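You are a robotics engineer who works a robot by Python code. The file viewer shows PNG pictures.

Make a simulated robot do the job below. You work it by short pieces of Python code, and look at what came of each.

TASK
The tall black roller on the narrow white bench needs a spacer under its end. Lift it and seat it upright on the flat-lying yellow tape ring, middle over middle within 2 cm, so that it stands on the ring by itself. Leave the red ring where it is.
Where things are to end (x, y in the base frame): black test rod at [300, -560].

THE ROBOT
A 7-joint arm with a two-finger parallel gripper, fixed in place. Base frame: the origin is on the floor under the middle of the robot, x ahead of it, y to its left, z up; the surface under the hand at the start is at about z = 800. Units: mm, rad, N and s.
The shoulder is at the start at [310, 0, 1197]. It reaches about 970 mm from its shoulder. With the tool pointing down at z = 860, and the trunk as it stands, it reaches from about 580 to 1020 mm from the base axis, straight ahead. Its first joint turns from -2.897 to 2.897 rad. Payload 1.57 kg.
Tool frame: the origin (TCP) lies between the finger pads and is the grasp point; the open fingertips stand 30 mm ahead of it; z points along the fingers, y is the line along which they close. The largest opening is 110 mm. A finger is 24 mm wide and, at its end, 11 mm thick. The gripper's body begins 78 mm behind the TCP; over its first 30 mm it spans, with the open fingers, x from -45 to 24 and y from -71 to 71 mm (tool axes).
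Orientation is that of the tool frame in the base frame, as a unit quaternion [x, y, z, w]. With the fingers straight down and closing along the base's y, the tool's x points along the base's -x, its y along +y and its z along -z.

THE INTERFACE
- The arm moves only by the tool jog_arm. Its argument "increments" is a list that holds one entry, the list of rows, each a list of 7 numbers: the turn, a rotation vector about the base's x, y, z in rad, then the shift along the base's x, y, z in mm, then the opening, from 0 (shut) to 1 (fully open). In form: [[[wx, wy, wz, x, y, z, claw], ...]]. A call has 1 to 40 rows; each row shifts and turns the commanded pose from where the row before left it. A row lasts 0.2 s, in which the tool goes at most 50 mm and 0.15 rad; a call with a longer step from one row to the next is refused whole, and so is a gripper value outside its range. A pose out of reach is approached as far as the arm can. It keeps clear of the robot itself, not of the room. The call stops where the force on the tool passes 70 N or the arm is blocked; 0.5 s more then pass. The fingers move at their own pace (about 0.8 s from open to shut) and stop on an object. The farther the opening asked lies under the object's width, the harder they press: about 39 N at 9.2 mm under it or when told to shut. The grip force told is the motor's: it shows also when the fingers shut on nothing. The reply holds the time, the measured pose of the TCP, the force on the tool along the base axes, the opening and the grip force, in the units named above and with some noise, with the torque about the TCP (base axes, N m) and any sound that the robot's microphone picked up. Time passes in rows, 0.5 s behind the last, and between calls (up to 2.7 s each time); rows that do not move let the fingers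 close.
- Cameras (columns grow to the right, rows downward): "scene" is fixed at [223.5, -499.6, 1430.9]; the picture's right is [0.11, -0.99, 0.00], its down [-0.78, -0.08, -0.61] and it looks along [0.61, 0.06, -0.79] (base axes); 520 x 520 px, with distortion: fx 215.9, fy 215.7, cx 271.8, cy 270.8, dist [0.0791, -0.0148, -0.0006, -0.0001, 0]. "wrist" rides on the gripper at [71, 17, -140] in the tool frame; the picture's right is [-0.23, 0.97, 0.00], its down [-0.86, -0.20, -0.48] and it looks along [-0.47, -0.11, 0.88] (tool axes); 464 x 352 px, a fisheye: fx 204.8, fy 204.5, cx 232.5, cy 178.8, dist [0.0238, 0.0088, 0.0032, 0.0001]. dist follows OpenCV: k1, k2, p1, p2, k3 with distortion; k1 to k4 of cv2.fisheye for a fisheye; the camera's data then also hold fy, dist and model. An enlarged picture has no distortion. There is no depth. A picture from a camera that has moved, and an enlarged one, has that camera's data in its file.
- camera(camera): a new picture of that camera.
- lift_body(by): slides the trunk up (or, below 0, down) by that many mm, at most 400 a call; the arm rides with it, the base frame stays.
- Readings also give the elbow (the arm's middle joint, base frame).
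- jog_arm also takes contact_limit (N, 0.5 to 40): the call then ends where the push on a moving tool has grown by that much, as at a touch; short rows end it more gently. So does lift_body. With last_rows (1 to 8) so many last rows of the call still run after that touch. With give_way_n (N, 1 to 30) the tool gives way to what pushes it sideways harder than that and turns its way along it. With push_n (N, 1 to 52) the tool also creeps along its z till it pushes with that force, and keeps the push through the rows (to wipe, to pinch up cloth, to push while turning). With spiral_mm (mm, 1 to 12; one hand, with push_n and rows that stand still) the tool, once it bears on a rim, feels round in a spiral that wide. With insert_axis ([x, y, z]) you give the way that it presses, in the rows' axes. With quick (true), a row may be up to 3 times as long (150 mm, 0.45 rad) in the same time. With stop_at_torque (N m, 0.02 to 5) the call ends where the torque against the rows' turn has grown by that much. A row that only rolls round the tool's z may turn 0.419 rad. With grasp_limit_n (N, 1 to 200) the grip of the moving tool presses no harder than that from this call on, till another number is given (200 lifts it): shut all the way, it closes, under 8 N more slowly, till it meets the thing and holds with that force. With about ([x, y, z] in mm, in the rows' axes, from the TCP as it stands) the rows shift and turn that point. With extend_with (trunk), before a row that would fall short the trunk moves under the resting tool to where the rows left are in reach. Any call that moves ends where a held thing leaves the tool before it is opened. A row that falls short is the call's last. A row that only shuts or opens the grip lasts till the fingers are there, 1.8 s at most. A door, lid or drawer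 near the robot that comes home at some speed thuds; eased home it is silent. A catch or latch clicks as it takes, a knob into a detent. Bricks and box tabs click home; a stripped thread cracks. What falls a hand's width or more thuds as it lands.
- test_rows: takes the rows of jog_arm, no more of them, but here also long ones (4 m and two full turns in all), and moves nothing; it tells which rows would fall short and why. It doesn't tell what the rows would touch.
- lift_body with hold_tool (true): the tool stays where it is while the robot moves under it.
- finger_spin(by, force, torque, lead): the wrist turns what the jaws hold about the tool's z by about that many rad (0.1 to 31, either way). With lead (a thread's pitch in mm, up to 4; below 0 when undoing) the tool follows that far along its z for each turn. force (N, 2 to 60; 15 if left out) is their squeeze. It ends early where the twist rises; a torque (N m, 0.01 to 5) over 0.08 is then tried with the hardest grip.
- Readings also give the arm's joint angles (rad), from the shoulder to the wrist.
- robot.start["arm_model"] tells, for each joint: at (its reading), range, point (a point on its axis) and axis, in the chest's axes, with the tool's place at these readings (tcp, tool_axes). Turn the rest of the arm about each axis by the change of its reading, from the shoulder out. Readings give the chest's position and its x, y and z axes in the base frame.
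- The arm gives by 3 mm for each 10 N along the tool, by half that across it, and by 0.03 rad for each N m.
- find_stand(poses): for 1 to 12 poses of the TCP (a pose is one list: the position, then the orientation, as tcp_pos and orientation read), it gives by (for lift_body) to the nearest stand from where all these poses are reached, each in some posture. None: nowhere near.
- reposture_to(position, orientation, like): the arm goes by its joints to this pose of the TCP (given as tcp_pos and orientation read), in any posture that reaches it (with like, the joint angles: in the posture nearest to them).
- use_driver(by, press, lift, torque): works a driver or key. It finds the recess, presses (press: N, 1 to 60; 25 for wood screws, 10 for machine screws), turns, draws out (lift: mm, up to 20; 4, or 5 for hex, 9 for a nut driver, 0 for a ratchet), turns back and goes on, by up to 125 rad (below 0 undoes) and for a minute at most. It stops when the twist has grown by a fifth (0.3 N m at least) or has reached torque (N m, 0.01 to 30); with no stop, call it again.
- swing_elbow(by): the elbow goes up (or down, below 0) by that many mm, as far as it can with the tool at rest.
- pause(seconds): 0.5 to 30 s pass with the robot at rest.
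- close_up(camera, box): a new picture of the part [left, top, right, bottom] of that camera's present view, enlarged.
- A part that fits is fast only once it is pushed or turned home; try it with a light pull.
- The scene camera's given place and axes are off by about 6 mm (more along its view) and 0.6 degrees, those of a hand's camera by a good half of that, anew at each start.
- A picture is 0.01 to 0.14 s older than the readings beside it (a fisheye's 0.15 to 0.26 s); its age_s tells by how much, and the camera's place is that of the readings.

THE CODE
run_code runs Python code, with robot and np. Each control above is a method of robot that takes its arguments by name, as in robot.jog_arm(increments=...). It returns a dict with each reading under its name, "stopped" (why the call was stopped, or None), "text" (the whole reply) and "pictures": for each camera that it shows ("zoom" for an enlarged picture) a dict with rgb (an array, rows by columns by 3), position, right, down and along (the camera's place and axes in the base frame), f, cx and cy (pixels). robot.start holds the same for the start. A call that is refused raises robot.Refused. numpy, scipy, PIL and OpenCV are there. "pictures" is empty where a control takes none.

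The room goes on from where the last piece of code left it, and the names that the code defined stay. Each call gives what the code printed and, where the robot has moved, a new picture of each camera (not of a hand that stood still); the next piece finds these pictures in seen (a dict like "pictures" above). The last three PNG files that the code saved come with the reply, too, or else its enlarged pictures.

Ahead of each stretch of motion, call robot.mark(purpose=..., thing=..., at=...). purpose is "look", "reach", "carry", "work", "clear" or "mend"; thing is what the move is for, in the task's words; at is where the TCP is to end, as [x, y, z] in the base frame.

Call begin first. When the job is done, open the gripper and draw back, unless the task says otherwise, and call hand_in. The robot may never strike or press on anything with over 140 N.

Request:
begin()

```text
The code runs in /workdir/runs/start0.
time: 0.0
tcp_pos: [458.5, -355.2, 1148.1]
orientation: [-0.001, 1.0, 0.0, 0.0]
wrist_force: [0.0, 0.3, -0.2]
wrist_torque: [-0.02, 0.02, 0.02]
gripper_width: 110.0
grasp_force: 0.0
joint angles: [2.075, 1.625, -1.025, 2.086, 1.911, -2.011, 0.103]
elbow: [156.4, -347.1, 1236.5]
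trunk travel left (down, up): [-372.0, 238.0]
chest position: [309.7, -0.9, 1195.9]
chest axes: [[1.0, -0.0002, -0.0002], [0.0002, 1.0, 0.0007], [0.0002, -0.0007, 1.0]]
at 0 s; pictures: scene, wrist
```

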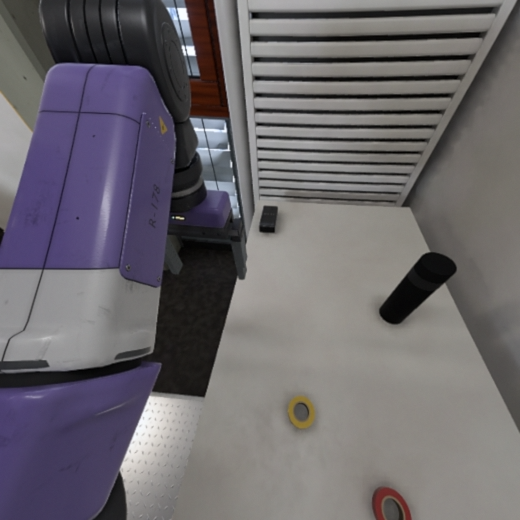

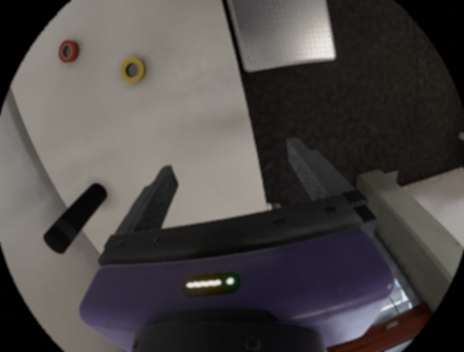

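```python
import numpy as np, cv2
from PIL import Image
st=robot.start
print({k:v for k,v in st.items() if k not in('pictures',)})
for k,p in st['pictures'].items():
    print(k,{a:b for a,b in p.items() if a!='rgb'})
Z={}
Z['rod']=robot.close_up(camera='scene',box=[365,235,470,340])['pictures']['zoom']
Z['ring']=robot.close_up(camera='scene',box=[258,368,346,456])['pictures']['zoom']
Z['wrod']=robot.close_up(camera='wrist',box=[30,168,125,263])['pictures']['zoom']
for k,p in Z.items():
    print(k,p['rgb'].shape,{a:b for a,b in p.items() if a!='rgb'})
    Image.fromarray(p['rgb']).save(k+'.png')
```

```text
{'stopped': None, 'text': 'time: 0.0\ntcp_pos: [458.5, -355.2, 1148.1]\norientation: [-0.001, 1.0, 0.0, 0.0]\nwrist_force: [0.0, 0.3, -0.2]\nwrist_torque: [-0.02, 0.02, 0.02]\ngripper_width: 110.0\ngrasp_force: 0.0\njoint angles: [2.075, 1.625, -1.025, 2.086, 1.911, -2.011, 0.103]\nelbow: [156.4, -347.1, 1236.5]\ntrunk travel left (down, up): [-372.0, 238.0]\nchest position: [309.7, -0.9, 1195.9]\nchest axes: [[1.0, -0.0002, -0.0002], [0.0002, 1.0, 0.0007], [0.0002, -0.0007, 1.0]]', 'time': 0.0, 'tcp_pos': [458.5, -355.2, 1148.1], 'orientation': [-0.001, 1.0, 0.0, 0.0], 'wrist_force': [0.0, 0.3, -0.2], 'wrist_torque': [-0.02, 0.02, 0.02], 'gripper_width': 110.0, 'grasp_force': 0.0, 'joint angles': [2.075, 1.625, -1.025, 2.086, 1.911, -2.011, 0.103], 'elbow': [156.4, -347.1, 1236.5], 'trunk travel left (down, up)': [-372.0, 238.0], 'chest position': [309.7, -0.9, 1195.9], 'chest axes': [[1.0, -0.0002, -0.0002], [0.0002, 1.0, 0.0007], [0.0002, -0.0007, 1.0]], 'arm_model': {'at': [2.07502, 1.62473, -1.02451, 2.08497, 1.91114, -2.0101, 0.1021], 'range': [[-2.86234, 2.86234], [-1.46608, 2.16421], [-2.56563, 2.56563], [0.03491, 2.56563], [-2.86234, 2.86234], [-2.00713, 2.00713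], [-3.00197, 3.00197]], 'point': [[-0.3, 1.0, 100.8], [-0.2, 0.9, 0.8], [-55.5, -99.2, 7.1], [-155.4, -347.5, 41.4], [-59.6, -373.7, 98.9], [147.5, -352.4, 196.8], [147.6, -352.5, 126.8]], 'axis': [[0.0002, -0.0007, -1.0], [-0.8756, 0.4831, -0.0005], [-0.4824, -0.8742, 0.0545], [-0.4328, 0.292, 0.8529], [0.9003, 0.0923, 0.4253], [0.1016, -0.9948, 0.0008], [0.0002, -0.0007, -1.0]], 'slides': [False, False, False, False, False, False, False], 'tcp': [147.6, -352.6, -46.2], 'tool_axes': [[-1.0, 0.0003, -0.0002], [0.0003, 1.0, -0.0007], [0.0002, -0.0007, -1.0]]}}
scene {'position': array([ 223.5, -499.6, 1430.9]), 'right': array([ 0.1056, -0.9944,  0.    ]), 'down': array([-0.7847, -0.0833, -0.6143]), 'along': array([ 0.6108,  0.0649, -0.7891]), 'f': 215.9, 'cx': 271.8, 'cy': 270.8, 'fy': 215.7, 'dist': array([ 0.0791, -0.0148, -0.0006, -0.0001,  0.    ]), 'model': 'radial', 'age_s': 0.019}
wrist {'position': array([ 384.8, -335.9, 1288.8]), 'right': array([0.2278, 0.9737, 0.0011]), 'down': array([ 0.8548, -0.2005,  0.4785]), 'along': array([ 0.4662, -0.1081, -0.8781]), 'f': 204.8, 'cx': 232.5, 'cy': 178.8, 'fy': 204.5, 'dist': array([0.0238, 0.0088, 0.0032, 0.0001]), 'model': 'fisheye', 'age_s': 0.216}
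rod (520, 520, 3) {'position': array([ 223.5, -499.6, 1430.9]), 'right': array([ 0.1056, -0.9944,  0.    ]), 'down': array([-0.7847, -0.0833, -0.6143]), 'along': array([ 0.6108,  0.0649, -0.7891]), 'f': 1088.1, 'cx': -445.0, 'cy': 177.6, 'age_s': 0.019}
ring (520, 520, 3) {'position': array([ 223.5, -499.6, 1430.9]), 'right': array([ 0.1056, -0.9944,  0.    ]), 'down': array([-0.7847, -0.0833, -0.6143]), 'along': array([ 0.6108,  0.0649, -0.7891]), 'f': 1302.7, 'cx': 81.8, 'cy': -562.2, 'age_s': 0.019}
wrod (464, 464, 3) {'position': array([ 384.8, -335.9, 1288.8]), 'right': array([0.2278, 0.9737, 0.0011]), 'down': array([ 0.8548, -0.2005,  0.4785]), 'along': array([ 0.4662, -0.1081, -0.8781]), 'f': 480.8, 'cx': 740.1, 'cy': 96.1, 'age_s': 0.216}
at 0 s; pictures: rod.png, ring.png, wrod.png
```

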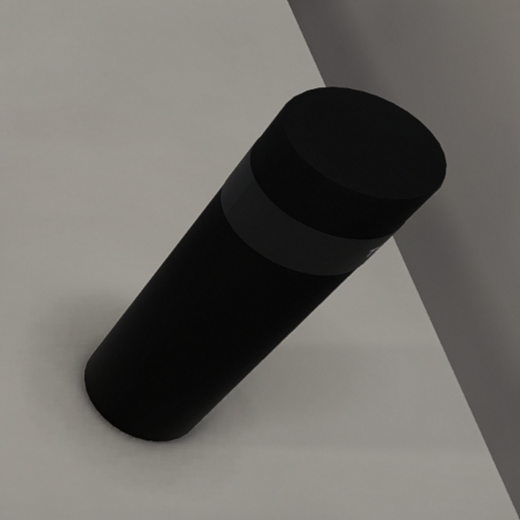

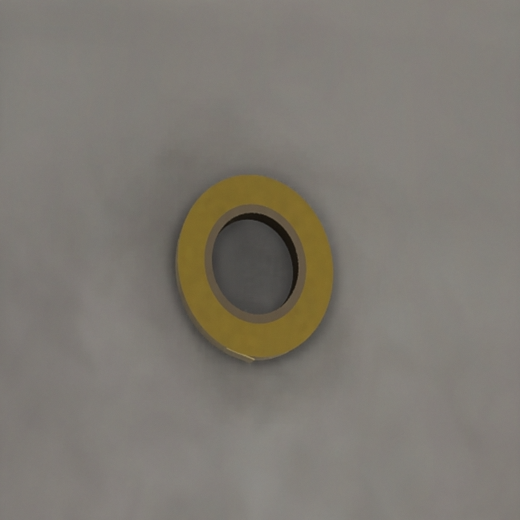

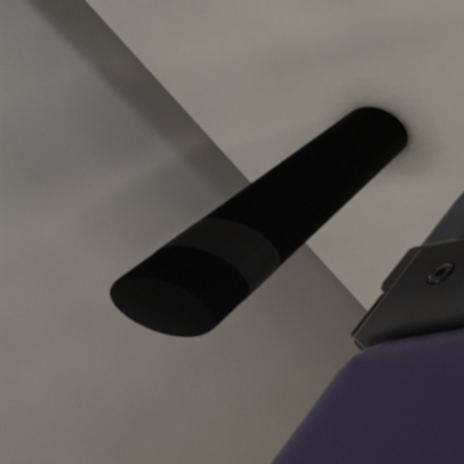

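```python
Z['wring']=robot.close_up(camera='wrist',box=[50,20,160,110])['pictures']['zoom']
Z['red']=robot.close_up(camera='scene',box=[350,432,438,520])['pictures']['zoom']
for k in ['wring','red']:
    p=Z[k]
    print(k,p['rgb'].shape,{a:b for a,b in p.items() if a!='rgb'})
    Image.fromarray(p['rgb']).save(k+'.png')
g=lambda im:(255*(np.clip(im/255.*3,0,1))**0.6).astype(np.uint8)
Image.fromarray(np.hstack([cv2.resize(g(Z['rod']['rgb']),(780,780)),cv2.resize(g(Z['wrod']['rgb']),(780,780))])).save('bright.png')
```

```text
wring (464, 464, 3) {'position': array([ 384.8, -335.9, 1288.8]), 'right': array([0.2278, 0.9737, 0.0011]), 'down': array([ 0.8548, -0.2005,  0.4785]), 'along': array([ 0.4662, -0.1081, -0.8781]), 'f': 260.5, 'cx': 558.4, 'cy': 558.4, 'age_s': 0.216}
red (520, 520, 3) {'position': array([ 223.5, -499.6, 1430.9]), 'right': array([ 0.1056, -0.9944,  0.    ]), 'down': array([-0.7847, -0.0833, -0.6143]), 'along': array([ 0.6108,  0.0649, -0.7891]), 'f': 1345.3, 'cx': -453.5, 'cy': -935.9, 'age_s': 0.019}
at 0 s; pictures: wring.png, red.png, bright.png
```

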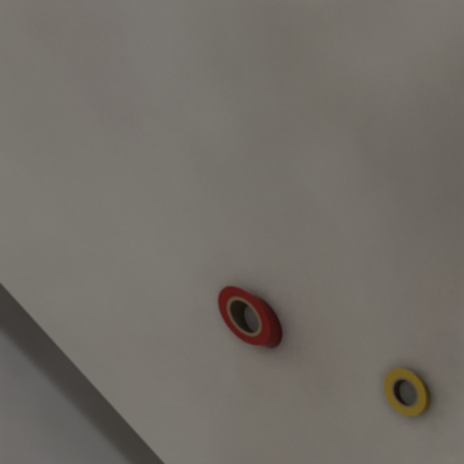

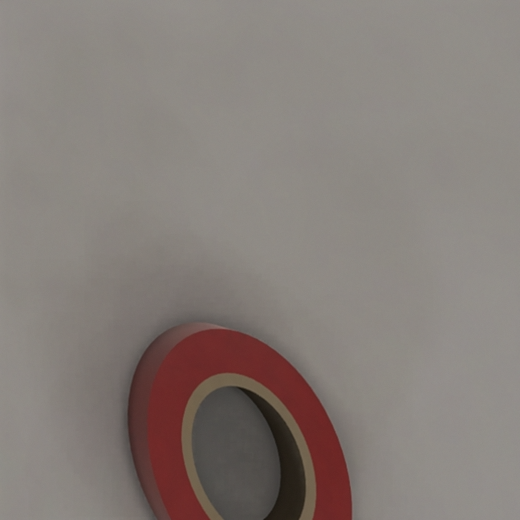

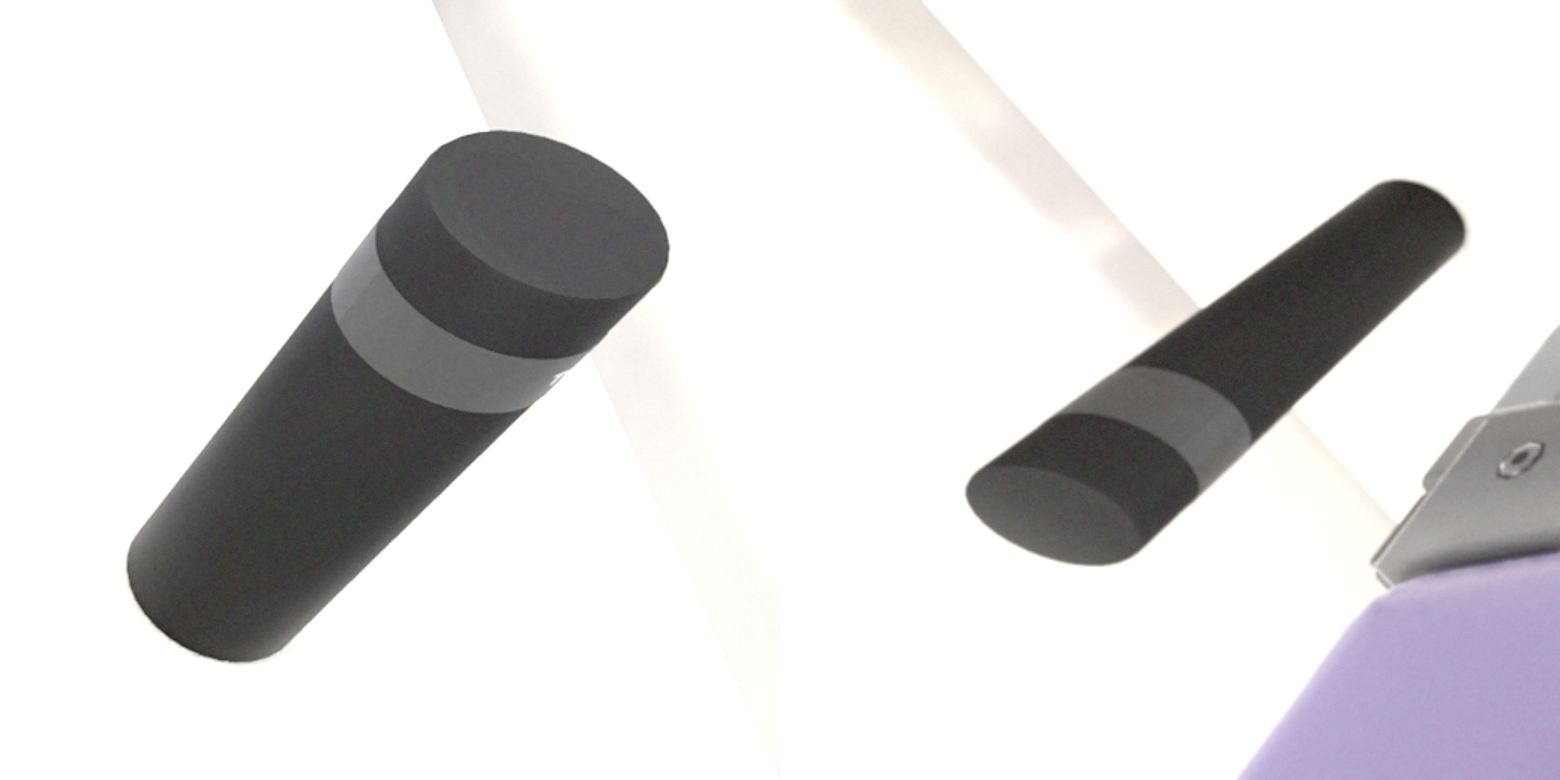

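```python
from scipy.optimize import least_squares
from scipy.spatial.transform import Rotation as R
def ray(p,u,v):
    if 'dist' in p:
        K=np.array([[p['f'],0,p['cx']],[0,p['fy'],p['cy']],[0,0,1.]])
        pt=np.array([[[u,v]]],float)
        if p['model']=='fisheye': x,y=cv2.fisheye.undistortPoints(pt,K,np.array(p['dist']))[0,0]
        else: x,y=cv2.undistortPoints(pt,K,np.array(p['dist']))[0,0]
    else: x,y=(u-p['cx'])/p['f'],(v-p['cy'])/p['f']
    d=p['right']*x+p['down']*y+p['along']; return np.array(p['position']),d/np.linalg.norm(d)
def proj(p,P):
    P=np.atleast_2d(P)-p['position']; c=np.stack([P@p['right'],P@p['down'],P@p['along']],1)
    if 'dist' in p:
        K=np.array([[p['f'],0,p['cx']],[0,p['fy'],p['cy']],[0,0,1.]])
        if p['model']=='fisheye': return cv2.fisheye.projectPoints(c[None],np.zeros(3),np.zeros(3),K,np.array(p['dist']))[0][0]
        return cv2.projectPoints(c,np.zeros(3),np.zeros(3),K,np.array(p['dist']))[0][:,0]
    return np.stack([p['cx']+p['f']*c[:,0]/c[:,2],p['cy']+p['f']*c[:,1]/c[:,2]],1)
def atz(p,u,v,z):
    o,d=ray(p,u,v); return o+d*(z-o[2])/d[2]
def tri(rs):
    A=sum(np.eye(3)-np.outer(d,d) for o,d in rs); b=sum((np.eye(3)-np.outer(d,d))@o for o,d in rs)
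    X=np.linalg.solve(A,b); return X,[np.linalg.norm(np.cross(X-o,d)) for o,d in rs]
print('ring',tri([ray(Z['ring'],255,264),ray(Z['wring'],405,392)]))
print('ring z', [atz(Z['ring'],255,264,z) for z in (800,810,820)],[atz(Z['wring'],405,392,z) for z in (800,810,820)])
print('red',tri([ray(Z['red'],249,456),ray(Z['wring'],244,316)]))
print('rodtop',tri([ray(Z['rod'],546*2/3,215*2/3),ray(Z['wrod'],(1054-780)*464/780,515*464/780)]))
def outline(p,thr=45):
    g=cv2.GaussianBlur(p['rgb'].mean(2),(0,0),1)
    cs,_=cv2.findContours((g<thr).astype(np.uint8),cv2.RETR_EXTERNAL,cv2.CHAIN_APPROX_NONE)
    return cs
def pick(cs,pt): return [c for c in cs if cv2.pointPolygonTest(c,pt,False)>0][0][:,0].astype(float)
c1=pick(outline(Z['rod'],55),(250,280)); c2=pick(outline(Z['wrod'],45),(280,210))
th=np.linspace(0,2*np.pi,120,endpoint=False)
def cyl(x,y,z0,z1,r):
    return np.vstack([np.stack([x+r*np.cos(th),y+r*np.sin(th),0*th+z],1) for z in(z0,z1)])
def res(q,views):
    out=[]
    for p,c in views:
        h=cv2.convexHull(proj(p,cyl(*q)).astype(np.float32))
        out+= [cv2.pointPolygonTest(h,(float(a),float(b)),True) for a,b in c[::4]]
    return np.array(out)
f=least_squares(res,[520,-850,800,1000,30],args=([(Z['rod'],c1),(Z['wrod'],c2)],),diff_step=1e-3,loss='soft_l1')
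print(f.x,np.std(f.fun))
for v in [(Z['rod'],c1),(Z['wrod'],c2)]:
    f=least_squares(lambda q:res([q[0],q[1],800,q[2],q[3]],[v]),[520,-850,1000,30],diff_step=1e-3,loss='soft_l1'); print(f.x,np.std(f.fun))
S=st['pictures']['scene']
for n,(u,v) in dict(a=(255,205),b=(411,208),c=(519,430),d=(178,519),e=(237,280),box=(268,225)).items(): print(n,atz(S,u,v,800))
for (u,v) in [(178,255),(333,275),(250,175),(262,358),(213,258),(298,270)]: print(atz(Z['ring'],u,v,812))
```

```text
ring (array([ 293.84743086, -565.81640866,  793.76984042]), [np.float64(2.0318247089238968), np.float64(2.0318247089239208)])
ring z [array([ 291.56589438, -563.90528728,  800.        ]), array([ 290.4870246 , -562.88602452,  810.        ]), array([ 289.40815482, -561.86676177,  820.        ])] [array([ 296.49657332, -564.29004975,  800.        ]), array([ 298.30310824, -559.61758556,  810.        ]), array([ 300.10964315, -554.94512136,  820.        ])]
red (array([ 159.96488519, -740.70036483,  798.37424966]), [np.float64(1.6546643049249534), np.float64(1.6546643049247476)])
rodtop (array([ 594.72463289, -846.86643395, 1035.47827706]), [np.float64(3.2542316126072), np.float64(3.2542316126070903)])
[ 599.7022669  -853.37738598  766.99377213 1026.93832058   35.70137281] 3.602139135569815
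[ 580.20043445 -835.44638146 1167.86948105   33.62997083] 19.86068308112885
[ 591.20782044 -831.78846956 1045.47722713   33.68633882] 0.4720330267238748
a [1102.13980133 -325.07938238  800.        ]
b [ 1142.15515429 -1043.97033379   800.        ]
c [  322.02905231 -1043.05072693   800.        ]
d [ 105.3228578  -335.15020642  800.        ]
e [ 657.18054901 -328.35189065  800.        ]
box [ 965.17754313 -403.93722825  800.        ]
[ 290.08014581 -531.63335076  812.        ]
[ 289.820224   -593.89930176  812.        ]
[ 321.70426053 -559.83467541  812.        ]
[ 259.48533193 -566.14148903  812.        ]
[ 290.54221462 -545.75770855  812.        ]
[ 290.04404583 -579.92542427  812.        ]
at 0 s; pictures: none, as the robot has not moved
```

```python
def outline2(p,pt):
    g=cv2.GaussianBlur(p['rgb'].mean(2),(0,0),0.8)
    bg=cv2.dilate(g,np.ones((9,9)))
    m=((g<(bg+12)/2)&(g<75)|(g<36)).astype(np.uint8)
    m&=cv2.dilate((g<36).astype(np.uint8),np.ones((5,5),np.uint8))
    cs,_=cv2.findContours(m,cv2.RETR_EXTERNAL,cv2.CHAIN_APPROX_NONE)
    return pick(cs,pt)
c1=outline2(Z['rod'],(250,280)); c2=outline2(Z['wrod'],(280,210))
V=[(Z['rod'],c1),(Z['wrod'],c2)]
f=least_squares(res,[590,-840,800,1040,33],args=(V,),diff_step=1e-3,loss='soft_l1')
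print(f.x,np.std(f.fun)); q0=f.x
for z in (785,795,805):
  for v in V:
    f=least_squares(lambda q:res([q[0],q[1],z,q[2],q[3]],[v]),[590,-840,1040,33],diff_step=1e-3,loss='soft_l1'); print(z,f.x,np.std(f.fun))
ims=[]
for p,c in V:
    im=p['rgb'].copy()
    for a in c: cv2.circle(im,tuple(int(x) for x in a),0,(0,255,0))
    for a in proj(p,cyl(*q0)): cv2.circle(im,tuple(int(round(x)) for x in a),0,(255,0,0))
    ims.append(cv2.resize(im,(600,600)))
Image.fromarray(np.hstack(ims)).save('ov.png')
p=robot.close_up(camera='scene',box=[220,150,520,520])['pictures']['zoom']; Image.fromarray(p['rgb']).save('bench.png')
Image.fromarray(np.hstack([cv2.resize(S['rgb'],(1040,1040)),cv2.resize(st['pictures']['wrist']['rgb'],(1371,1040))])).save('big.png')
```

```text
[ 599.76060272 -853.48544372  767.03848971 1026.69902226   35.89101747] 3.7579678079950076
785 [ 589.28689969 -843.71154839 1037.0253842    35.07592077] 1.4700991740978993
785 [ 597.4934758  -846.89700418 1038.31674579   35.199439  ] 0.37785583094619773
795 [ 583.62390423 -838.38381778 1043.12175166   34.53317136] 1.4700030146913534
795 [ 593.27099795 -836.75254711 1043.28959538   34.50053734] 0.37786012947272996
805 [ 577.95998651 -833.05580567 1049.22221359   33.98967704] 1.4701121928021537
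805 [ 589.04912429 -826.60948335 1048.26166297   33.80182782] 0.3778617783816778
at 0 s; pictures: ov.png, bench.png
```

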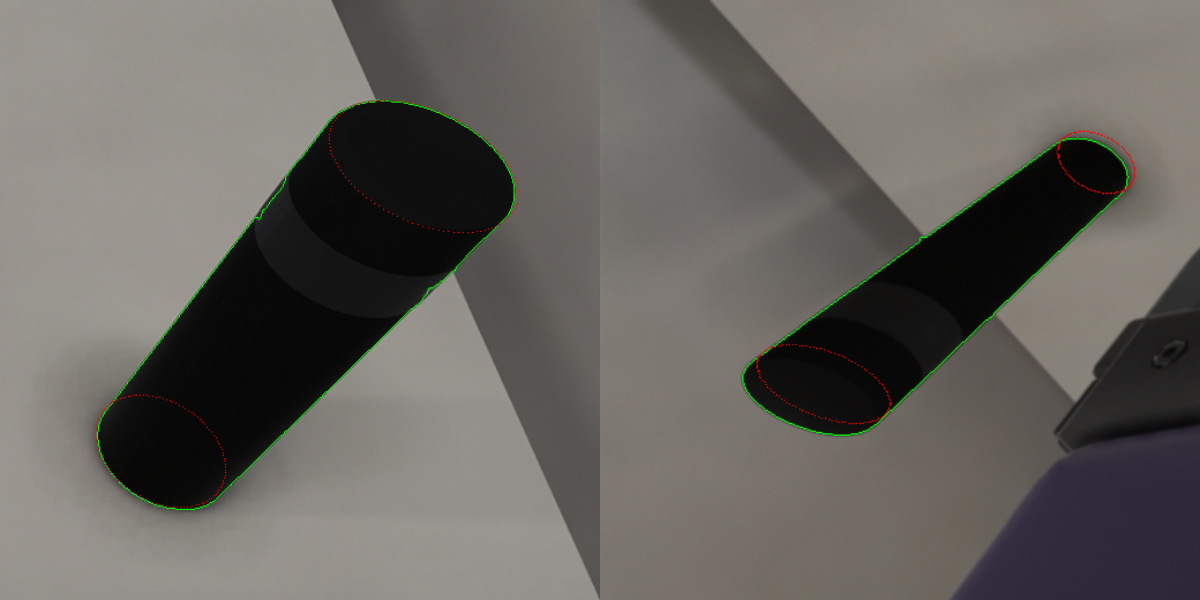

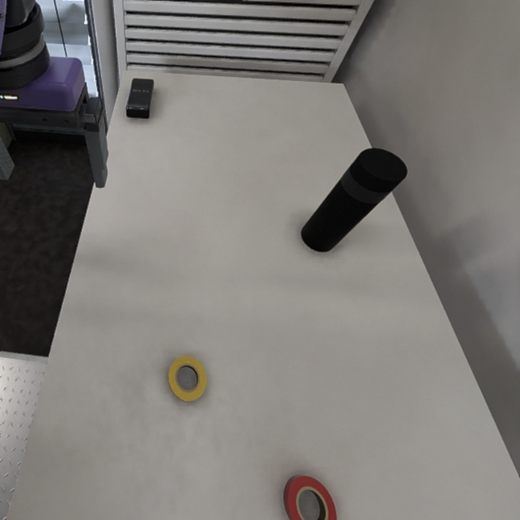

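```python
from scipy.spatial.transform import Slerp
def ori(yaw,pitch,up=True):
    y,p=np.radians([yaw,pitch])
    z=np.array([np.cos(y)*np.cos(p),np.sin(y)*np.cos(p),-np.sin(p)])
    x=np.array([np.cos(y)*np.sin(p),np.sin(y)*np.sin(p),np.cos(p)])*(1 if up else -1)
    return R.from_matrix(np.stack([x,np.cross(z,x),z],1))
def to_rows(P,Rs,g):
    g=np.broadcast_to(g,len(P)-1)
    return [[*map(float,(Rs[i+1]*Rs[i].inv()).as_rotvec()),*map(float,P[i+1]-P[i]),float(g[i])] for i in range(len(P)-1)]
def ease(n):
    t=np.linspace(0,1,n+1); return 0.35*t+0.65*(3*t**2-2*t**3)
def seg(p0,r0,p1,r1,n,g):
    s=ease(n); sl=Slerp([0,1],R.concatenate([r0,r1]))
    return to_rows([np.array(p0)+(np.array(p1)-p0)*a for a in s],[sl(min(a,1)) for a in s],g)
p0=np.array(st['tcp_pos']); r0=R.from_quat(st['orientation'])
G=np.array([591,-838,960.]); D=np.array([298,-562,972.])
for yaw,pitch,yaw2 in [(-65,25,-65),(-65,25,-85),(-72,25,-95),(-60,20,-75)]:
    rg=ori(yaw,pitch); rd=ori(yaw2,pitch); pre=G-130*rg.as_matrix()[:,2]
    rows=seg(p0,r0,pre,rg,20,1)+seg(pre,rg,G,rg,3,1)+seg(G,rg,G+[0,0,50],rg,2,1)+seg(G+[0,0,50],rg,D+[0,0,40],rd,10,1)+seg(D+[0,0,40],rd,D,rd,1,1)+seg(D,rd,D-110*rd.as_matrix()[:,2],rd,3,1)
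    print(yaw,pitch,yaw2,robot.test_rows(increments=[rows])['text'])
# own kinematics
am=st['arm_model']; C=np.array(st['chest position'])
def fk(q):
    Rm=np.eye(3); t=np.zeros(3); pts=[]
    for i in range(7):
        a=np.array(am['axis'][i]); p=np.array(am['point'][i]); pts.append(Rm@p+t+C)
        Ri=R.from_rotvec(a*(q[i]-am['at'][i])).as_matrix(); t=t+Rm@(p-Ri@p); Rm=Rm@Ri
    return Rm@np.array(am['tcp'])+t+C,R.from_matrix(Rm@np.array(am['tool_axes']).T),pts
lo,hi=np.array(am['range']).T
def sim(rows,q,p,r):
    q=np.clip(q,lo+1e-3,hi-1e-3)
    for i,w in enumerate(rows):
        p=p+w[3:6]; r=R.from_rotvec(w[:3])*r
        def e(x):
            a,b,_=fk(x); return np.r_[(a-p)/10,(b*r.inv()).as_rotvec()*30,(x-q)*0.5]
        q=least_squares(e,q,bounds=(lo,hi)).x
        if i%3==0 or i==len(rows)-1: a,b,pts=fk(q); print(i,q.round(2),a.round(),pts[3].round(),pts[5].round())
yaw,pitch,yaw2=-65,25,-85
rg=ori(yaw,pitch); rd=ori(yaw2,pitch); pre=G-130*rg.as_matrix()[:,2]
rows=seg(p0,r0,pre,rg,20,1)+seg(pre,rg,G,rg,3,1)+seg(G,rg,G+[0,0,50],rg,2,1)+seg(G+[0,0,50],rg,D+[0,0,40],rd,10,1)+seg(D+[0,0,40],rd,D,rd,1,1)+seg(D,rd,D-110*rd.as_matrix()[:,2],rd,3,1)
sim(rows,np.array(am['at']),p0,r0)
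```

```text
-65 25 -65 would fall short: row 38, 39 (row 38: the arm would meet the robot's body; short by 29.0 mm and 0.0 rad; another posture of the arm reaches the last pose; with extend_with the robot looks for a place from which the rows are in reach)
-65 25 -85 would fall short: row 39 (row 39: joint 4 at its end (1 is at the shoulder); short by 27.0 mm and 0.0 rad; the last pose is in reach with the trunk moved by 100.0 mm; with extend_with the robot looks for a place from which the rows are in reach)
-72 25 -95 would fall short: row 39 (row 39: joint 4 at its end (1 is at the shoulder); short by 30.0 mm and 0.0 rad; the last pose is in reach with the trunk moved by 100.0 mm; with extend_with the robot looks for a place from which the rows are in reach)
-60 20 -75 would fall short: row 39 (row 39: the arm would meet the robot's body; short by 20.0 mm and 0.0 rad; the last pose is in reach with the trunk moved by 50.0 mm; with extend_with the robot looks for a place from which the rows are in reach)
0 [ 2.07  1.63 -1.05  2.07  1.87 -2.01  0.04] [ 460. -364. 1145.] [ 158. -350. 1239.] [ 464. -357. 1388.]
3 [ 2.03  1.65 -1.13  2.04  1.68 -2.   -0.23] [ 470. -407. 1130.] [ 172. -355. 1244.] [ 489. -367. 1369.]
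6 [ 2.01  1.67 -1.27  2.01  1.4  -1.91 -0.61] [ 484. -470. 1107.] [ 182. -358. 1247.] [ 511. -379. 1331.]
9 [ 2.02  1.68 -1.44  1.99  1.09 -1.69 -0.99] [ 500. -543. 1082.] [ 179. -358. 1245.] [ 516. -399. 1276.]
12 [ 2.05  1.67 -1.6   1.93  0.79 -1.37 -1.31] [ 516. -616. 1056.] [ 169. -355. 1233.] [ 500. -433. 1214.]
15 [ 2.06  1.64 -1.73  1.8   0.57 -1.02 -1.55] [ 530. -679. 1033.] [ 163. -354. 1216.] [ 474. -479. 1160.]
18 [ 2.05  1.61 -1.8   1.65  0.44 -0.74 -1.7 ] [ 539. -723. 1018.] [ 166. -356. 1202.] [ 452. -522. 1124.]
21 [ 1.82  1.53 -1.87  1.17  0.49 -0.46 -1.8 ] [ 577. -807.  976.] [ 250. -378. 1172.] [ 484. -608. 1078.]
24 [ 1.71  1.62 -1.96  0.98  0.73 -0.36 -1.91] [ 591. -838. 1010.] [ 291. -383. 1201.] [ 498. -638. 1113.]
27 [ 2.    1.6  -1.84  1.47  0.44 -0.66 -1.7 ] [ 519. -770. 1010.] [ 183. -362. 1199.] [ 443. -563. 1113.]
30 [ 2.35  1.6  -1.83  1.98  0.29 -0.95 -1.57] [ 406. -664. 1011.] [  66. -297. 1200.] [ 359. -449. 1114.]
33 [ 2.64  1.61 -1.86  2.29  0.21 -1.08 -1.52] [ 314. -577. 1012.] [  -7. -217. 1202.] [ 290. -358. 1115.]
36 [ 2.73  1.56 -1.94  2.4   0.09 -1.13 -1.51] [ 296. -534.  985.] [ -26. -185. 1177.] [ 276. -314. 1088.]
38 [ 2.84  1.63 -1.92  2.57  0.12 -1.15 -1.49] [ 286. -483. 1012.] [ -44. -148. 1207.] [ 263. -265. 1117.]
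at 0 s; pictures: scene, wrist
```

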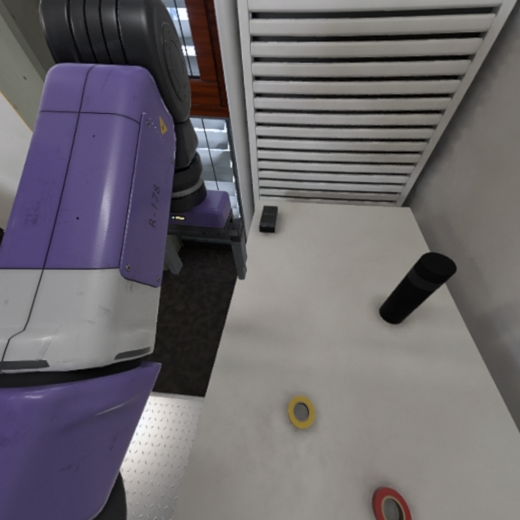

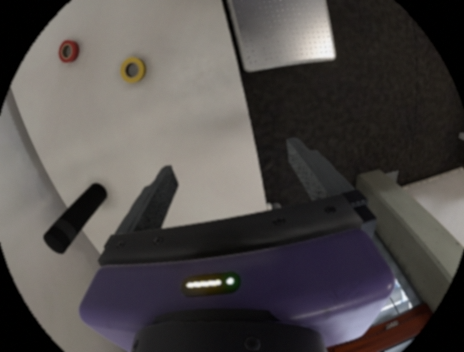

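```python
G=np.array([591,-838,978.]); D=np.array([298,-562,990.])
for yaw,pitch,yaw2 in [(-80,30,-107),(-84,30,-112),(-84,33,-112)]:
    rg=ori(yaw,pitch); rd=ori(yaw2,pitch); pre=G-130*rg.as_matrix()[:,2]
    rows=seg(p0,r0,pre,rg,20,1)+seg(pre,rg,G,rg,3,1)+seg(G,rg,G+[0,0,50],rg,2,1)+seg(G+[0,0,50],rg,D+[0,0,40],rd,10,1)+seg(D+[0,0,40],rd,D,rd,1,1)+seg(D,rd,D-110*rd.as_matrix()[:,2]+[0,0,40],rd,3,1)
    print(yaw,pitch,yaw2,robot.test_rows(increments=[rows])['text'])
sim(rows,np.array(am['at']),p0,r0)
print(max(np.linalg.norm(w[:3]) for w in rows))
```

```text
-80 30 -107 would fall short: row 39 (row 39: joint 4 at its end (1 is at the shoulder); short by 8.0 mm and 0.0 rad; the last pose is in reach with the trunk moved by -50.0 mm; with extend_with the robot looks for a place from which the rows are in reach)
-84 30 -112 every row is in reach
-84 33 -112 every row is in reach
0 [ 2.06  1.63 -1.05  2.07  1.88 -2.01  0.04] [ 461. -364. 1146.] [ 159. -350. 1240.] [ 465. -359. 1389.]
3 [ 2.01  1.67 -1.14  1.99  1.72 -2.01 -0.21] [ 475. -407. 1134.] [ 180. -357. 1251.] [ 497. -377. 1375.]
6 [ 1.94  1.7  -1.27  1.9   1.48 -1.96 -0.56] [ 496. -470. 1118.] [ 207. -364. 1259.] [ 534. -399. 1347.]
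9 [ 1.89  1.73 -1.42  1.81  1.23 -1.81 -0.93] [ 519. -542. 1098.] [ 228. -369. 1264.] [ 561. -424. 1307.]
12 [ 1.85  1.74 -1.57  1.72  1.   -1.58 -1.24] [ 543. -615. 1079.] [ 241. -372. 1261.] [ 571. -455. 1259.]
15 [ 1.83  1.72 -1.68  1.61  0.83 -1.34 -1.48] [ 563. -678. 1062.] [ 249. -375. 1250.] [ 568. -490. 1216.]
18 [ 1.81  1.7  -1.75  1.51  0.72 -1.14 -1.64] [ 577. -721. 1051.] [ 256. -377. 1239.] [ 560. -520. 1187.]
21 [ 1.65  1.58 -1.8   1.06  0.71 -0.87 -1.82] [ 588. -807.  998.] [ 315. -383. 1192.] [ 566. -604. 1130.]
24 [ 1.57  1.59 -1.77  0.85  0.84 -0.81 -1.99] [ 591. -838. 1028.] [ 346. -382. 1199.] [ 570. -635. 1160.]
27 [ 1.84  1.65 -1.78  1.37  0.68 -1.07 -1.67] [ 519. -770. 1028.] [ 245. -377. 1220.] [ 522. -566. 1161.]
30 [ 2.13  1.71 -1.78  1.89  0.62 -1.39 -1.4 ] [ 406. -664. 1029.] [ 140. -341. 1241.] [ 447. -464. 1162.]
33 [ 2.35  1.74 -1.79  2.21  0.61 -1.58 -1.24] [ 314. -577. 1030.] [  70. -294. 1252.] [ 385. -386. 1162.]
36 [ 2.37  1.72 -1.81  2.32  0.59 -1.68 -1.17] [ 308. -538. 1018.] [  62. -289. 1245.] [ 384. -349. 1151.]
38 [ 2.35  1.81 -1.6   2.49  0.83 -1.86 -1.1 ] [ 333. -476. 1090.] [  75. -289. 1288.] [ 409. -287. 1222.]
0.12442311005704468
at 0 s; pictures: scene, wrist
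```

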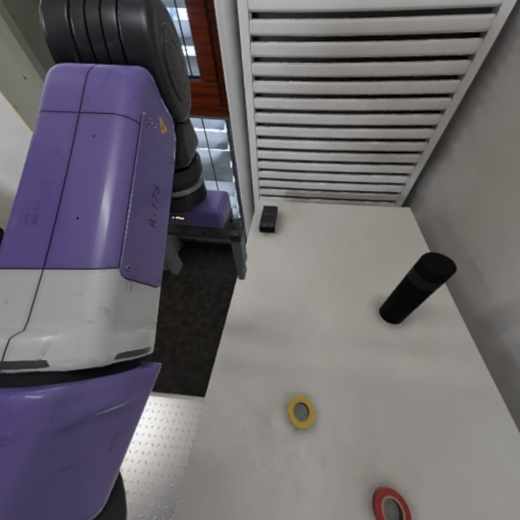

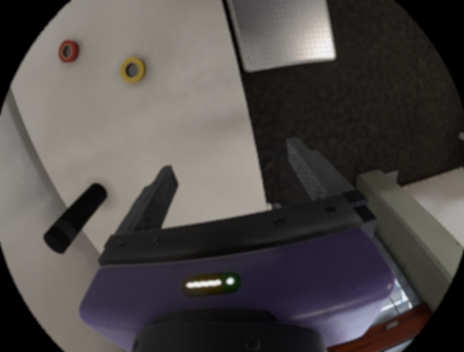

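```python
YAW,PITCH,YAW2=-84,32,-112
rg=ori(YAW,PITCH); rd=ori(YAW2,PITCH); pre=G-130*rg.as_matrix()[:,2]
robot.mark(purpose='reach',thing='tall black roller',at=[float(a) for a in G])
r=robot.jog_arm(increments=[seg(p0,r0,pre,rg,21,1)])
print(r['text']); print(pre,rg.as_quat())
cp,cr=pre.copy(),rg
```

```text
time: 4.7
tcp_pos: [578.9, -727.0, 1046.2]
orientation: [0.65, -0.587, 0.358, 0.324]
wrist_force: [0.2, 0.7, -0.4]
wrist_torque: [-0.03, -0.02, 0.0]
gripper_width: 110.0
grasp_force: 0.1
joint angles: [1.799, 1.754, -1.843, 1.508, 0.712, -1.061, -1.581]
elbow: [259.0, -376.1, 1254.7]
joints allow a turn about the tool's z of: [6.283, -1.047]
trunk travel left (down, up): [-372.0, 238.0]
chest position: [311.5, -1.7, 1193.7]
chest axes: [[1.0, 0.0, -0.0004], [0.0, 1.0, 0.001], [0.0004, -0.001, 1.0]]
[ 579.47612865 -728.35768801 1046.88950435] [ 0.64996911 -0.58523481  0.36028376  0.32440096]
at 5 s; pictures: scene, wrist
```

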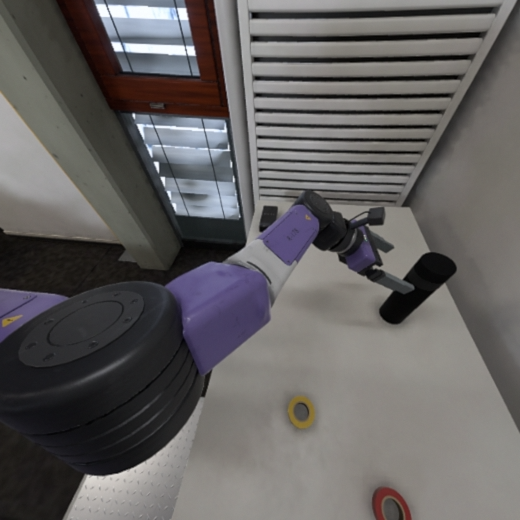

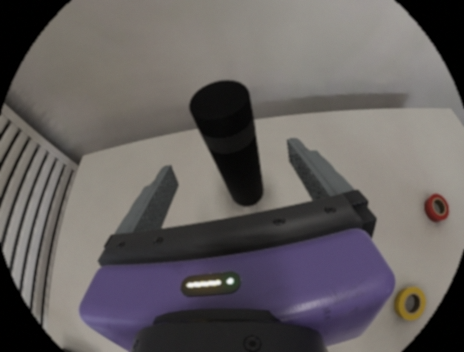

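```python
Z['w2rod']=robot.close_up(camera='wrist',box=[155,68,305,218])['pictures']['zoom']
Z['w2ring']=robot.close_up(camera='wrist',box=[383,276,438,331])['pictures']['zoom']
Z['w2red']=robot.close_up(camera='wrist',box=[410,182,462,234])['pictures']['zoom']
Z['s2']=robot.close_up(camera='scene',box=[335,195,465,325])['pictures']['zoom']
W2=robot.camera(camera='wrist'); print(W2['text']); W2r=W2; W2=W2['pictures']['wrist']
for k in ['w2rod','w2ring','w2red','s2']:
    p=Z[k]; print(k,p['rgb'].shape,{a:b for a,b in p.items() if a!='rgb'})
Image.fromarray(np.hstack([Z[k]['rgb'] for k in ['w2rod','w2ring','w2red']])).save('w2.png')
Image.fromarray(cv2.resize(Z['s2']['rgb'],(1040,1040))).save('s2.png')
c3=outline2(Z['w2rod'],(232,232))
V3=(Z['w2rod'],c3)
for z in (785,795,805):
    f=least_squares(lambda q:res([q[0],q[1],z,q[2],q[3]],[V3]),[590,-840,1040,33],diff_step=1e-3,loss='soft_l1'); print(z,f.x,np.std(f.fun))
f=least_squares(res,[590,-840,800,1040,33],args=([V[1],V3],),diff_step=1e-3,loss='soft_l1');print(f.x,np.std(f.fun))
f=least_squares(res,[590,-840,800,1040,33],args=(V+[V3],),diff_step=1e-3,loss='soft_l1');print(f.x,np.std(f.fun))
```

```text
taken
w2rod (464, 464, 3) {'position': array([ 552.3, -647.5, 1181.9]), 'right': array([-0.9812,  0.0204, -0.1917]), 'down': array([ 0.1094,  0.8775, -0.4669]), 'along': array([ 0.1587, -0.4792, -0.8633]), 'f': 549.1, 'cx': 240.3, 'cy': 348.2, 'age_s': 0.202}
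w2ring (464, 464, 3) {'position': array([ 552.3, -647.5, 1181.9]), 'right': array([-0.9812,  0.0204, -0.1917]), 'down': array([ 0.1094,  0.8775, -0.4669]), 'along': array([ 0.1587, -0.4792, -0.8633]), 'f': 305.2, 'cx': -190.8, 'cy': -190.8, 'age_s': 0.202}
w2red (464, 464, 3) {'position': array([ 552.3, -647.5, 1181.9]), 'right': array([-0.9812,  0.0204, -0.1917]), 'down': array([ 0.1094,  0.8775, -0.4669]), 'along': array([ 0.1587, -0.4792, -0.8633]), 'f': 595.5, 'cx': -674.2, 'cy': 88.5, 'age_s': 0.202}
s2 (520, 520, 3) {'position': array([ 223.5, -499.6, 1430.9]), 'right': array([ 0.1056, -0.9944,  0.    ]), 'down': array([-0.7847, -0.0833, -0.6143]), 'along': array([ 0.6108,  0.0649, -0.7891]), 'f': 875.1, 'cx': -239.2, 'cy': 302.4, 'age_s': 0.039}
785 [ 593.1277941  -833.64614937 1037.31015718   35.2537826 ] 0.6740981014638546
795 [ 592.09898605 -828.95552964 1040.9537338    34.36537174] 0.6740996669294246
805 [ 591.07019029 -824.26496728 1044.59720125   33.47699987] 0.6740997528898632
[ 592.15812506 -830.35491723  797.19095033 1040.17513302   34.64742535] 2.7980292580792456
[ 596.7639052  -849.69774895  773.82723204 1027.85845959   36.84079351] 4.427531082272535
at 5 s; pictures: w2.png, s2.png
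```

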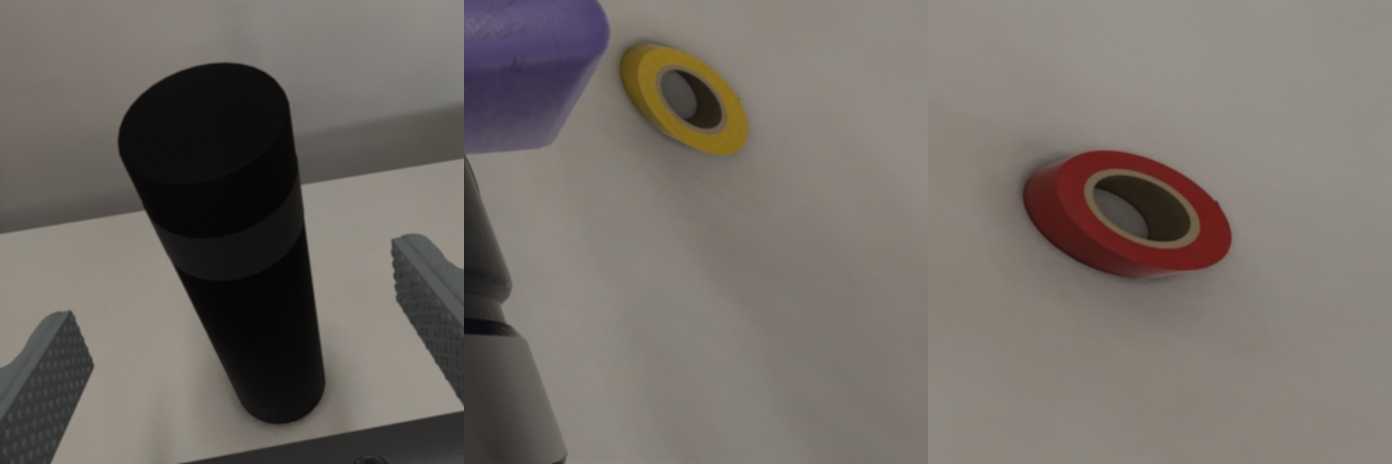

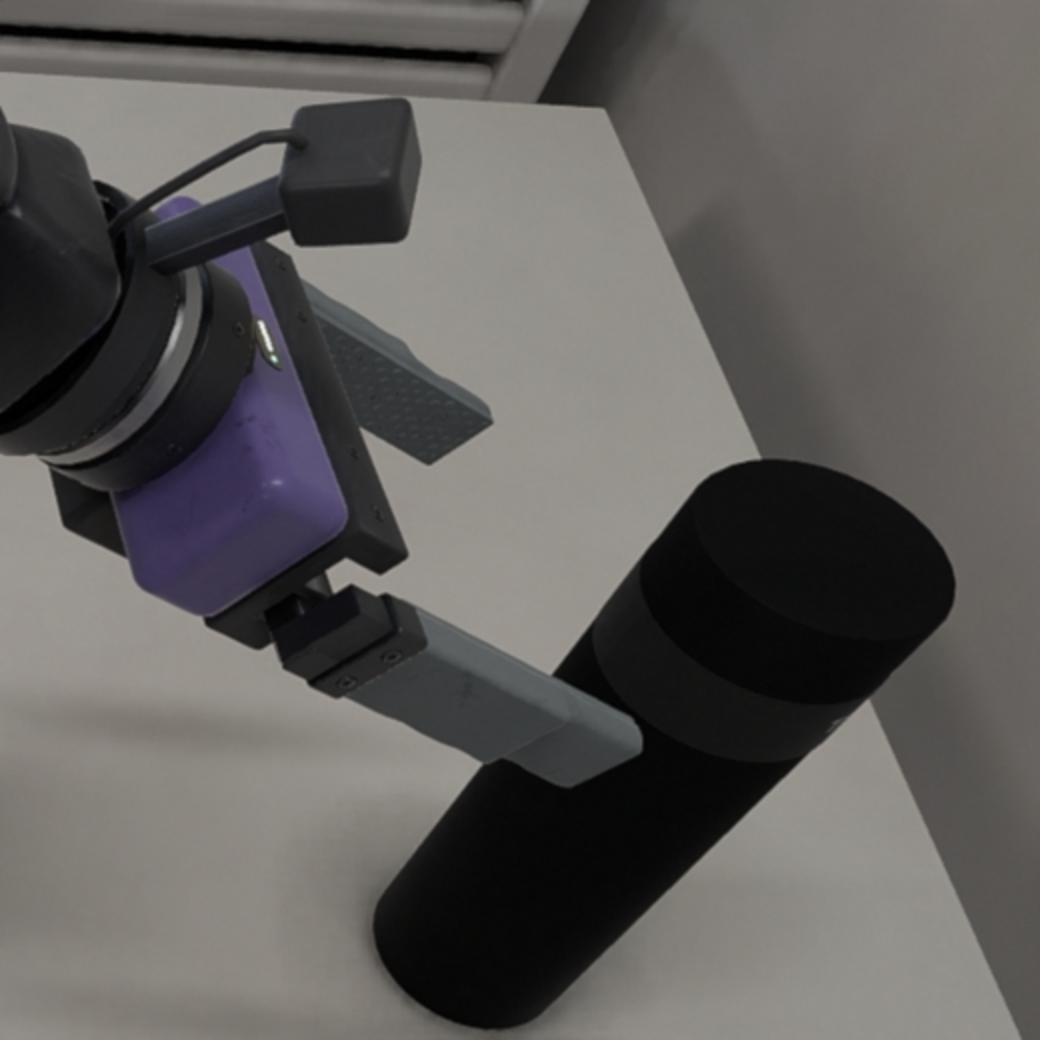

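```python
def corr(p,e):
    B=np.stack([p['right'],p['down'],p['along']],1); B2=B@R.from_rotvec(e[3:]/1000).as_matrix()
    q=dict(p); q.update(position=p['position']+B@e[:3],right=B2[:,0],down=B2[:,1],along=B2[:,2]); return q
def col_outline(p,col):
    im=cv2.GaussianBlur(p['rgb'].astype(float),(0,0),0.7)
    s=(im[...,1]-im[...,2])/(im[...,1]+im[...,2]+10) if col=='y' else (im[...,0]-im[...,1])/(im[...,0]+im[...,1]+10)
    cs,_=cv2.findContours((s>0.17).astype(np.uint8),cv2.RETR_EXTERNAL,cv2.CHAIN_APPROX_NONE)
    c=max(cs,key=cv2.contourArea)[:,0].astype(float); n=im.shape[0]
    return c[(c.min(1)>2)&(c.max(1)<n-3)]
def hull_d(p,c,P):
    h=proj(p,P); idx=cv2.convexHull(h.astype(np.float32),returnPoints=False)[:,0]; h=h[idx]
    e=np.roll(h,-1,0)-h; n=np.stack([e[:,1],-e[:,0]],1); n/=np.linalg.norm(n,axis=1)[:,None]+1e-12
    n*=np.sign(((h-h.mean(0))*n).sum(1))[:,None]
    return (c@n.T-(h*n).sum(1)).max(1)+0.5
sub=lambda c,n=40:c[np.linspace(0,len(c)-1,n).astype(int)]
obs=[('rod','s',Z['rod'],sub(c1)),('rod','w1',Z['wrod'],sub(c2)),('rod','w',Z['w2rod'],sub(c3)),
('y','s',Z['ring'],sub(col_outline(Z['ring'],'y'))),('y','w1',Z['wring'],sub(col_outline(Z['wring'],'y'))),('y','w',Z['w2ring'],sub(col_outline(Z['w2ring'],'y'))),
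('r','s',Z['red'],sub(col_outline(Z['red'],'r'))),('r','w1',Z['wring'],sub(col_outline(Z['wring'],'r'))),('r','w',Z['w2red'],sub(col_outline(Z['w2red'],'r')))]
tp=np.array(r['tcp_pos']); tr=R.from_quat(r['orientation'])
pts=[('s',Z['s2'],(1,-1),(246,210.5)),('s',Z['s2'],(-1,-1),(214,231.5)),('w',Z['w2rod'],(1,-1),(71,312)),('w',Z['w2rod'],(-1,-1),(94,366)),('w',Z['w2rod'],(1,1),(391,240)),('w',Z['w2rod'],(-1,1),(397,298))]
def ba(x):
    E=dict(s=x[:6],w=x[6:12],w1=x[6:12]+x[12:18]); zb=x[18]
    O=dict(rod=x[19:23],y=x[23:27],r=x[27:31]); out=[]
    for o,cam,p,c in obs:
        a=O[o]; out.append(hull_d(corr(p,E[cam]),c,cyl(a[0],a[1],zb,a[2],a[3]))/2)
    for cam,p,s,uv in pts:
        out.append((proj(corr(p,E[cam]),tp+tr.apply([(12+x[31])*s[0],(55+x[32])*s[1],30+x[33]]))[0]-uv)/2)
    out+= [x[:3]/4,x[3:6]/7,x[6:9]/2.5,x[9:12]/5,x[12:15]/0.7,x[15:18]/2,x[31:34]/1.5]
    return np.concatenate(out)
x0=np.r_[np.zeros(18),795,591,-832,1040,34.5,296,-563,808,31,160,-738,810,35,0,0,0]
f=least_squares(ba,x0,loss='soft_l1'); X=f.x
np.set_printoptions(suppress=True,precision=2)
sd=np.sqrt(np.diag(np.linalg.inv(f.jac.T@f.jac)))
for n,s in dict(s=slice(0,6),w=slice(6,12),w1=slice(12,18),zb=slice(18,19),rod=slice(19,23),y=slice(23,27),r=slice(27,31),f=slice(31,34)).items(): print(n,X[s],sd[s])
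print([round(np.std(f.fun[i*40:i*40+40])*2,2) for i in range(9)],f.fun[360:372]*2)
```

```text
s [  0.55  -0.71  -1.5    6.75 -11.92  -3.89] [2.2  2.1  2.07 2.62 3.2  2.74]
w [-0.51 -1.72 -2.97  5.09  5.65  1.57] [0.49 0.96 1.95 2.37 1.78 2.47]
w1 [-0.09  0.31 -0.19 -0.5  -0.38 -3.65] [0.68 0.77 0.71 1.82 1.78 2.  ]
zb [794.31] [2.82]
rod [ 590.66 -832.27 1043.4    34.92] [0.69 2.05 1.96 0.23]
y [ 295.26 -557.98  814.83   30.8 ] [1.24 1.41 2.79 0.21]
r [ 164.66 -729.71  814.28   30.36] [1.61 2.04 2.91 0.27]
f [-1.13 -0.22 -0.86] [0.47 0.74 1.55]
[np.float64(0.56), np.float64(0.44), np.float64(0.5), np.float64(1.01), np.float64(0.46), np.float64(0.62), np.float64(20.68), np.float64(0.48), np.float64(0.8)] [-0.75 -0.39  0.55 -1.2   0.41 -2.04 -0.49 -2.65  0.03 -0.34  0.27  2.07]
at 5 s; pictures: none, as the robot has not moved
```

```python
c=col_outline(Z['red'],'r'); h=cv2.convexHull(c.astype(np.float32))
c=np.array([a for a in c if cv2.pointPolygonTest(h,(float(a[0]),float(a[1])),True)<1.5 and a[1]<510])
obs[6]=('r','s',Z['red'],sub(c))
f=least_squares(ba,X,loss='soft_l1'); X=f.x
sd=np.sqrt(np.diag(np.linalg.inv(f.jac.T@f.jac)))
for n,s in dict(s=slice(0,6),w=slice(6,12),w1=slice(12,18),zb=slice(18,19),rod=slice(19,23),y=slice(23,27),r=slice(27,31),f=slice(31,34)).items(): print(n,X[s],sd[s])
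print([float(round(np.std(f.fun[i*40:i*40+40])*2,2)) for i in range(9)],f.fun[360:372]*2)
```

```text
s [  0.03   0.01  -1.4    7.68 -11.15  -4.35] [2.15 2.06 2.06 2.56 3.13 2.74]
w [-0.48 -1.89 -2.85  4.6   5.43  2.2 ] [0.48 0.95 1.93 2.34 1.76 2.48]
w1 [-0.08  0.32 -0.17 -0.56 -0.28 -4.05] [0.68 0.78 0.7  1.83 1.75 2.  ]
zb [794.53] [2.79]
rod [ 590.65 -832.3  1043.35   34.93] [0.69 2.02 1.94 0.23]
y [ 295.34 -557.96  814.58   30.83] [1.24 1.4  2.76 0.2 ]
r [ 164.96 -729.57  813.7    30.87] [1.59 2.03 2.88 0.25]
f [-1.13 -0.24 -0.81] [0.47 0.73 1.53]
[0.56, 0.41, 0.47, 0.98, 0.43, 0.56, 1.99, 0.46, 0.76] [-0.65 -0.43  0.64 -1.24  0.39 -1.82 -0.45 -2.43  0.01 -0.33  0.3   2.11]
at 5 s; pictures: none, as the robot has not moved
```

```python
G=np.array([590.9,-833,978.])
robot.mark(purpose='reach',thing='tall black roller',at=[float(a) for a in G])
rows=seg(cp,cr,G,rg,7,[1,1,1,1,1,0.92,0.84])+[[0,0,0,0,0,0,g] for g in (0.74,0.64,0.0)]
r=robot.jog_arm(increments=[rows]); cp=G.copy()
print(r['text'])
Z['s3']=robot.close_up(camera='scene',box=[350,210,470,330])['pictures']['zoom']
Z['w3']=robot.close_up(camera='wrist',box=[140,60,320,240])['pictures']['zoom']
```

```text
time: 8.6
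tcp_pos: [589.6, -830.7, 980.1]
orientation: [0.649, -0.586, 0.36, 0.325]
wrist_force: [0.1, -0.3, -2.1]
mean force: [0.06, 0.08, -0.07]
wrist_torque: [-0.04, -0.01, 0.03]
gripper_width: 69.6
grasp_force: 39.3
joint angles: [1.583, 1.567, -1.874, 0.897, 0.754, -0.763, -1.824]
elbow: [340.1, -383.2, 1182.1]
joints allow a turn about the tool's z of: [6.283, -1.396]
trunk travel left (down, up): [-372.0, 238.0]
chest position: [311.6, -1.9, 1193.6]
chest axes: [[1.0, 0.0, -0.0004], [0.0, 1.0, 0.0012], [0.0004, -0.0012, 1.0]]
at 9 s; pictures: scene, wrist, 025_zoom.png, 026_zoom.png
```

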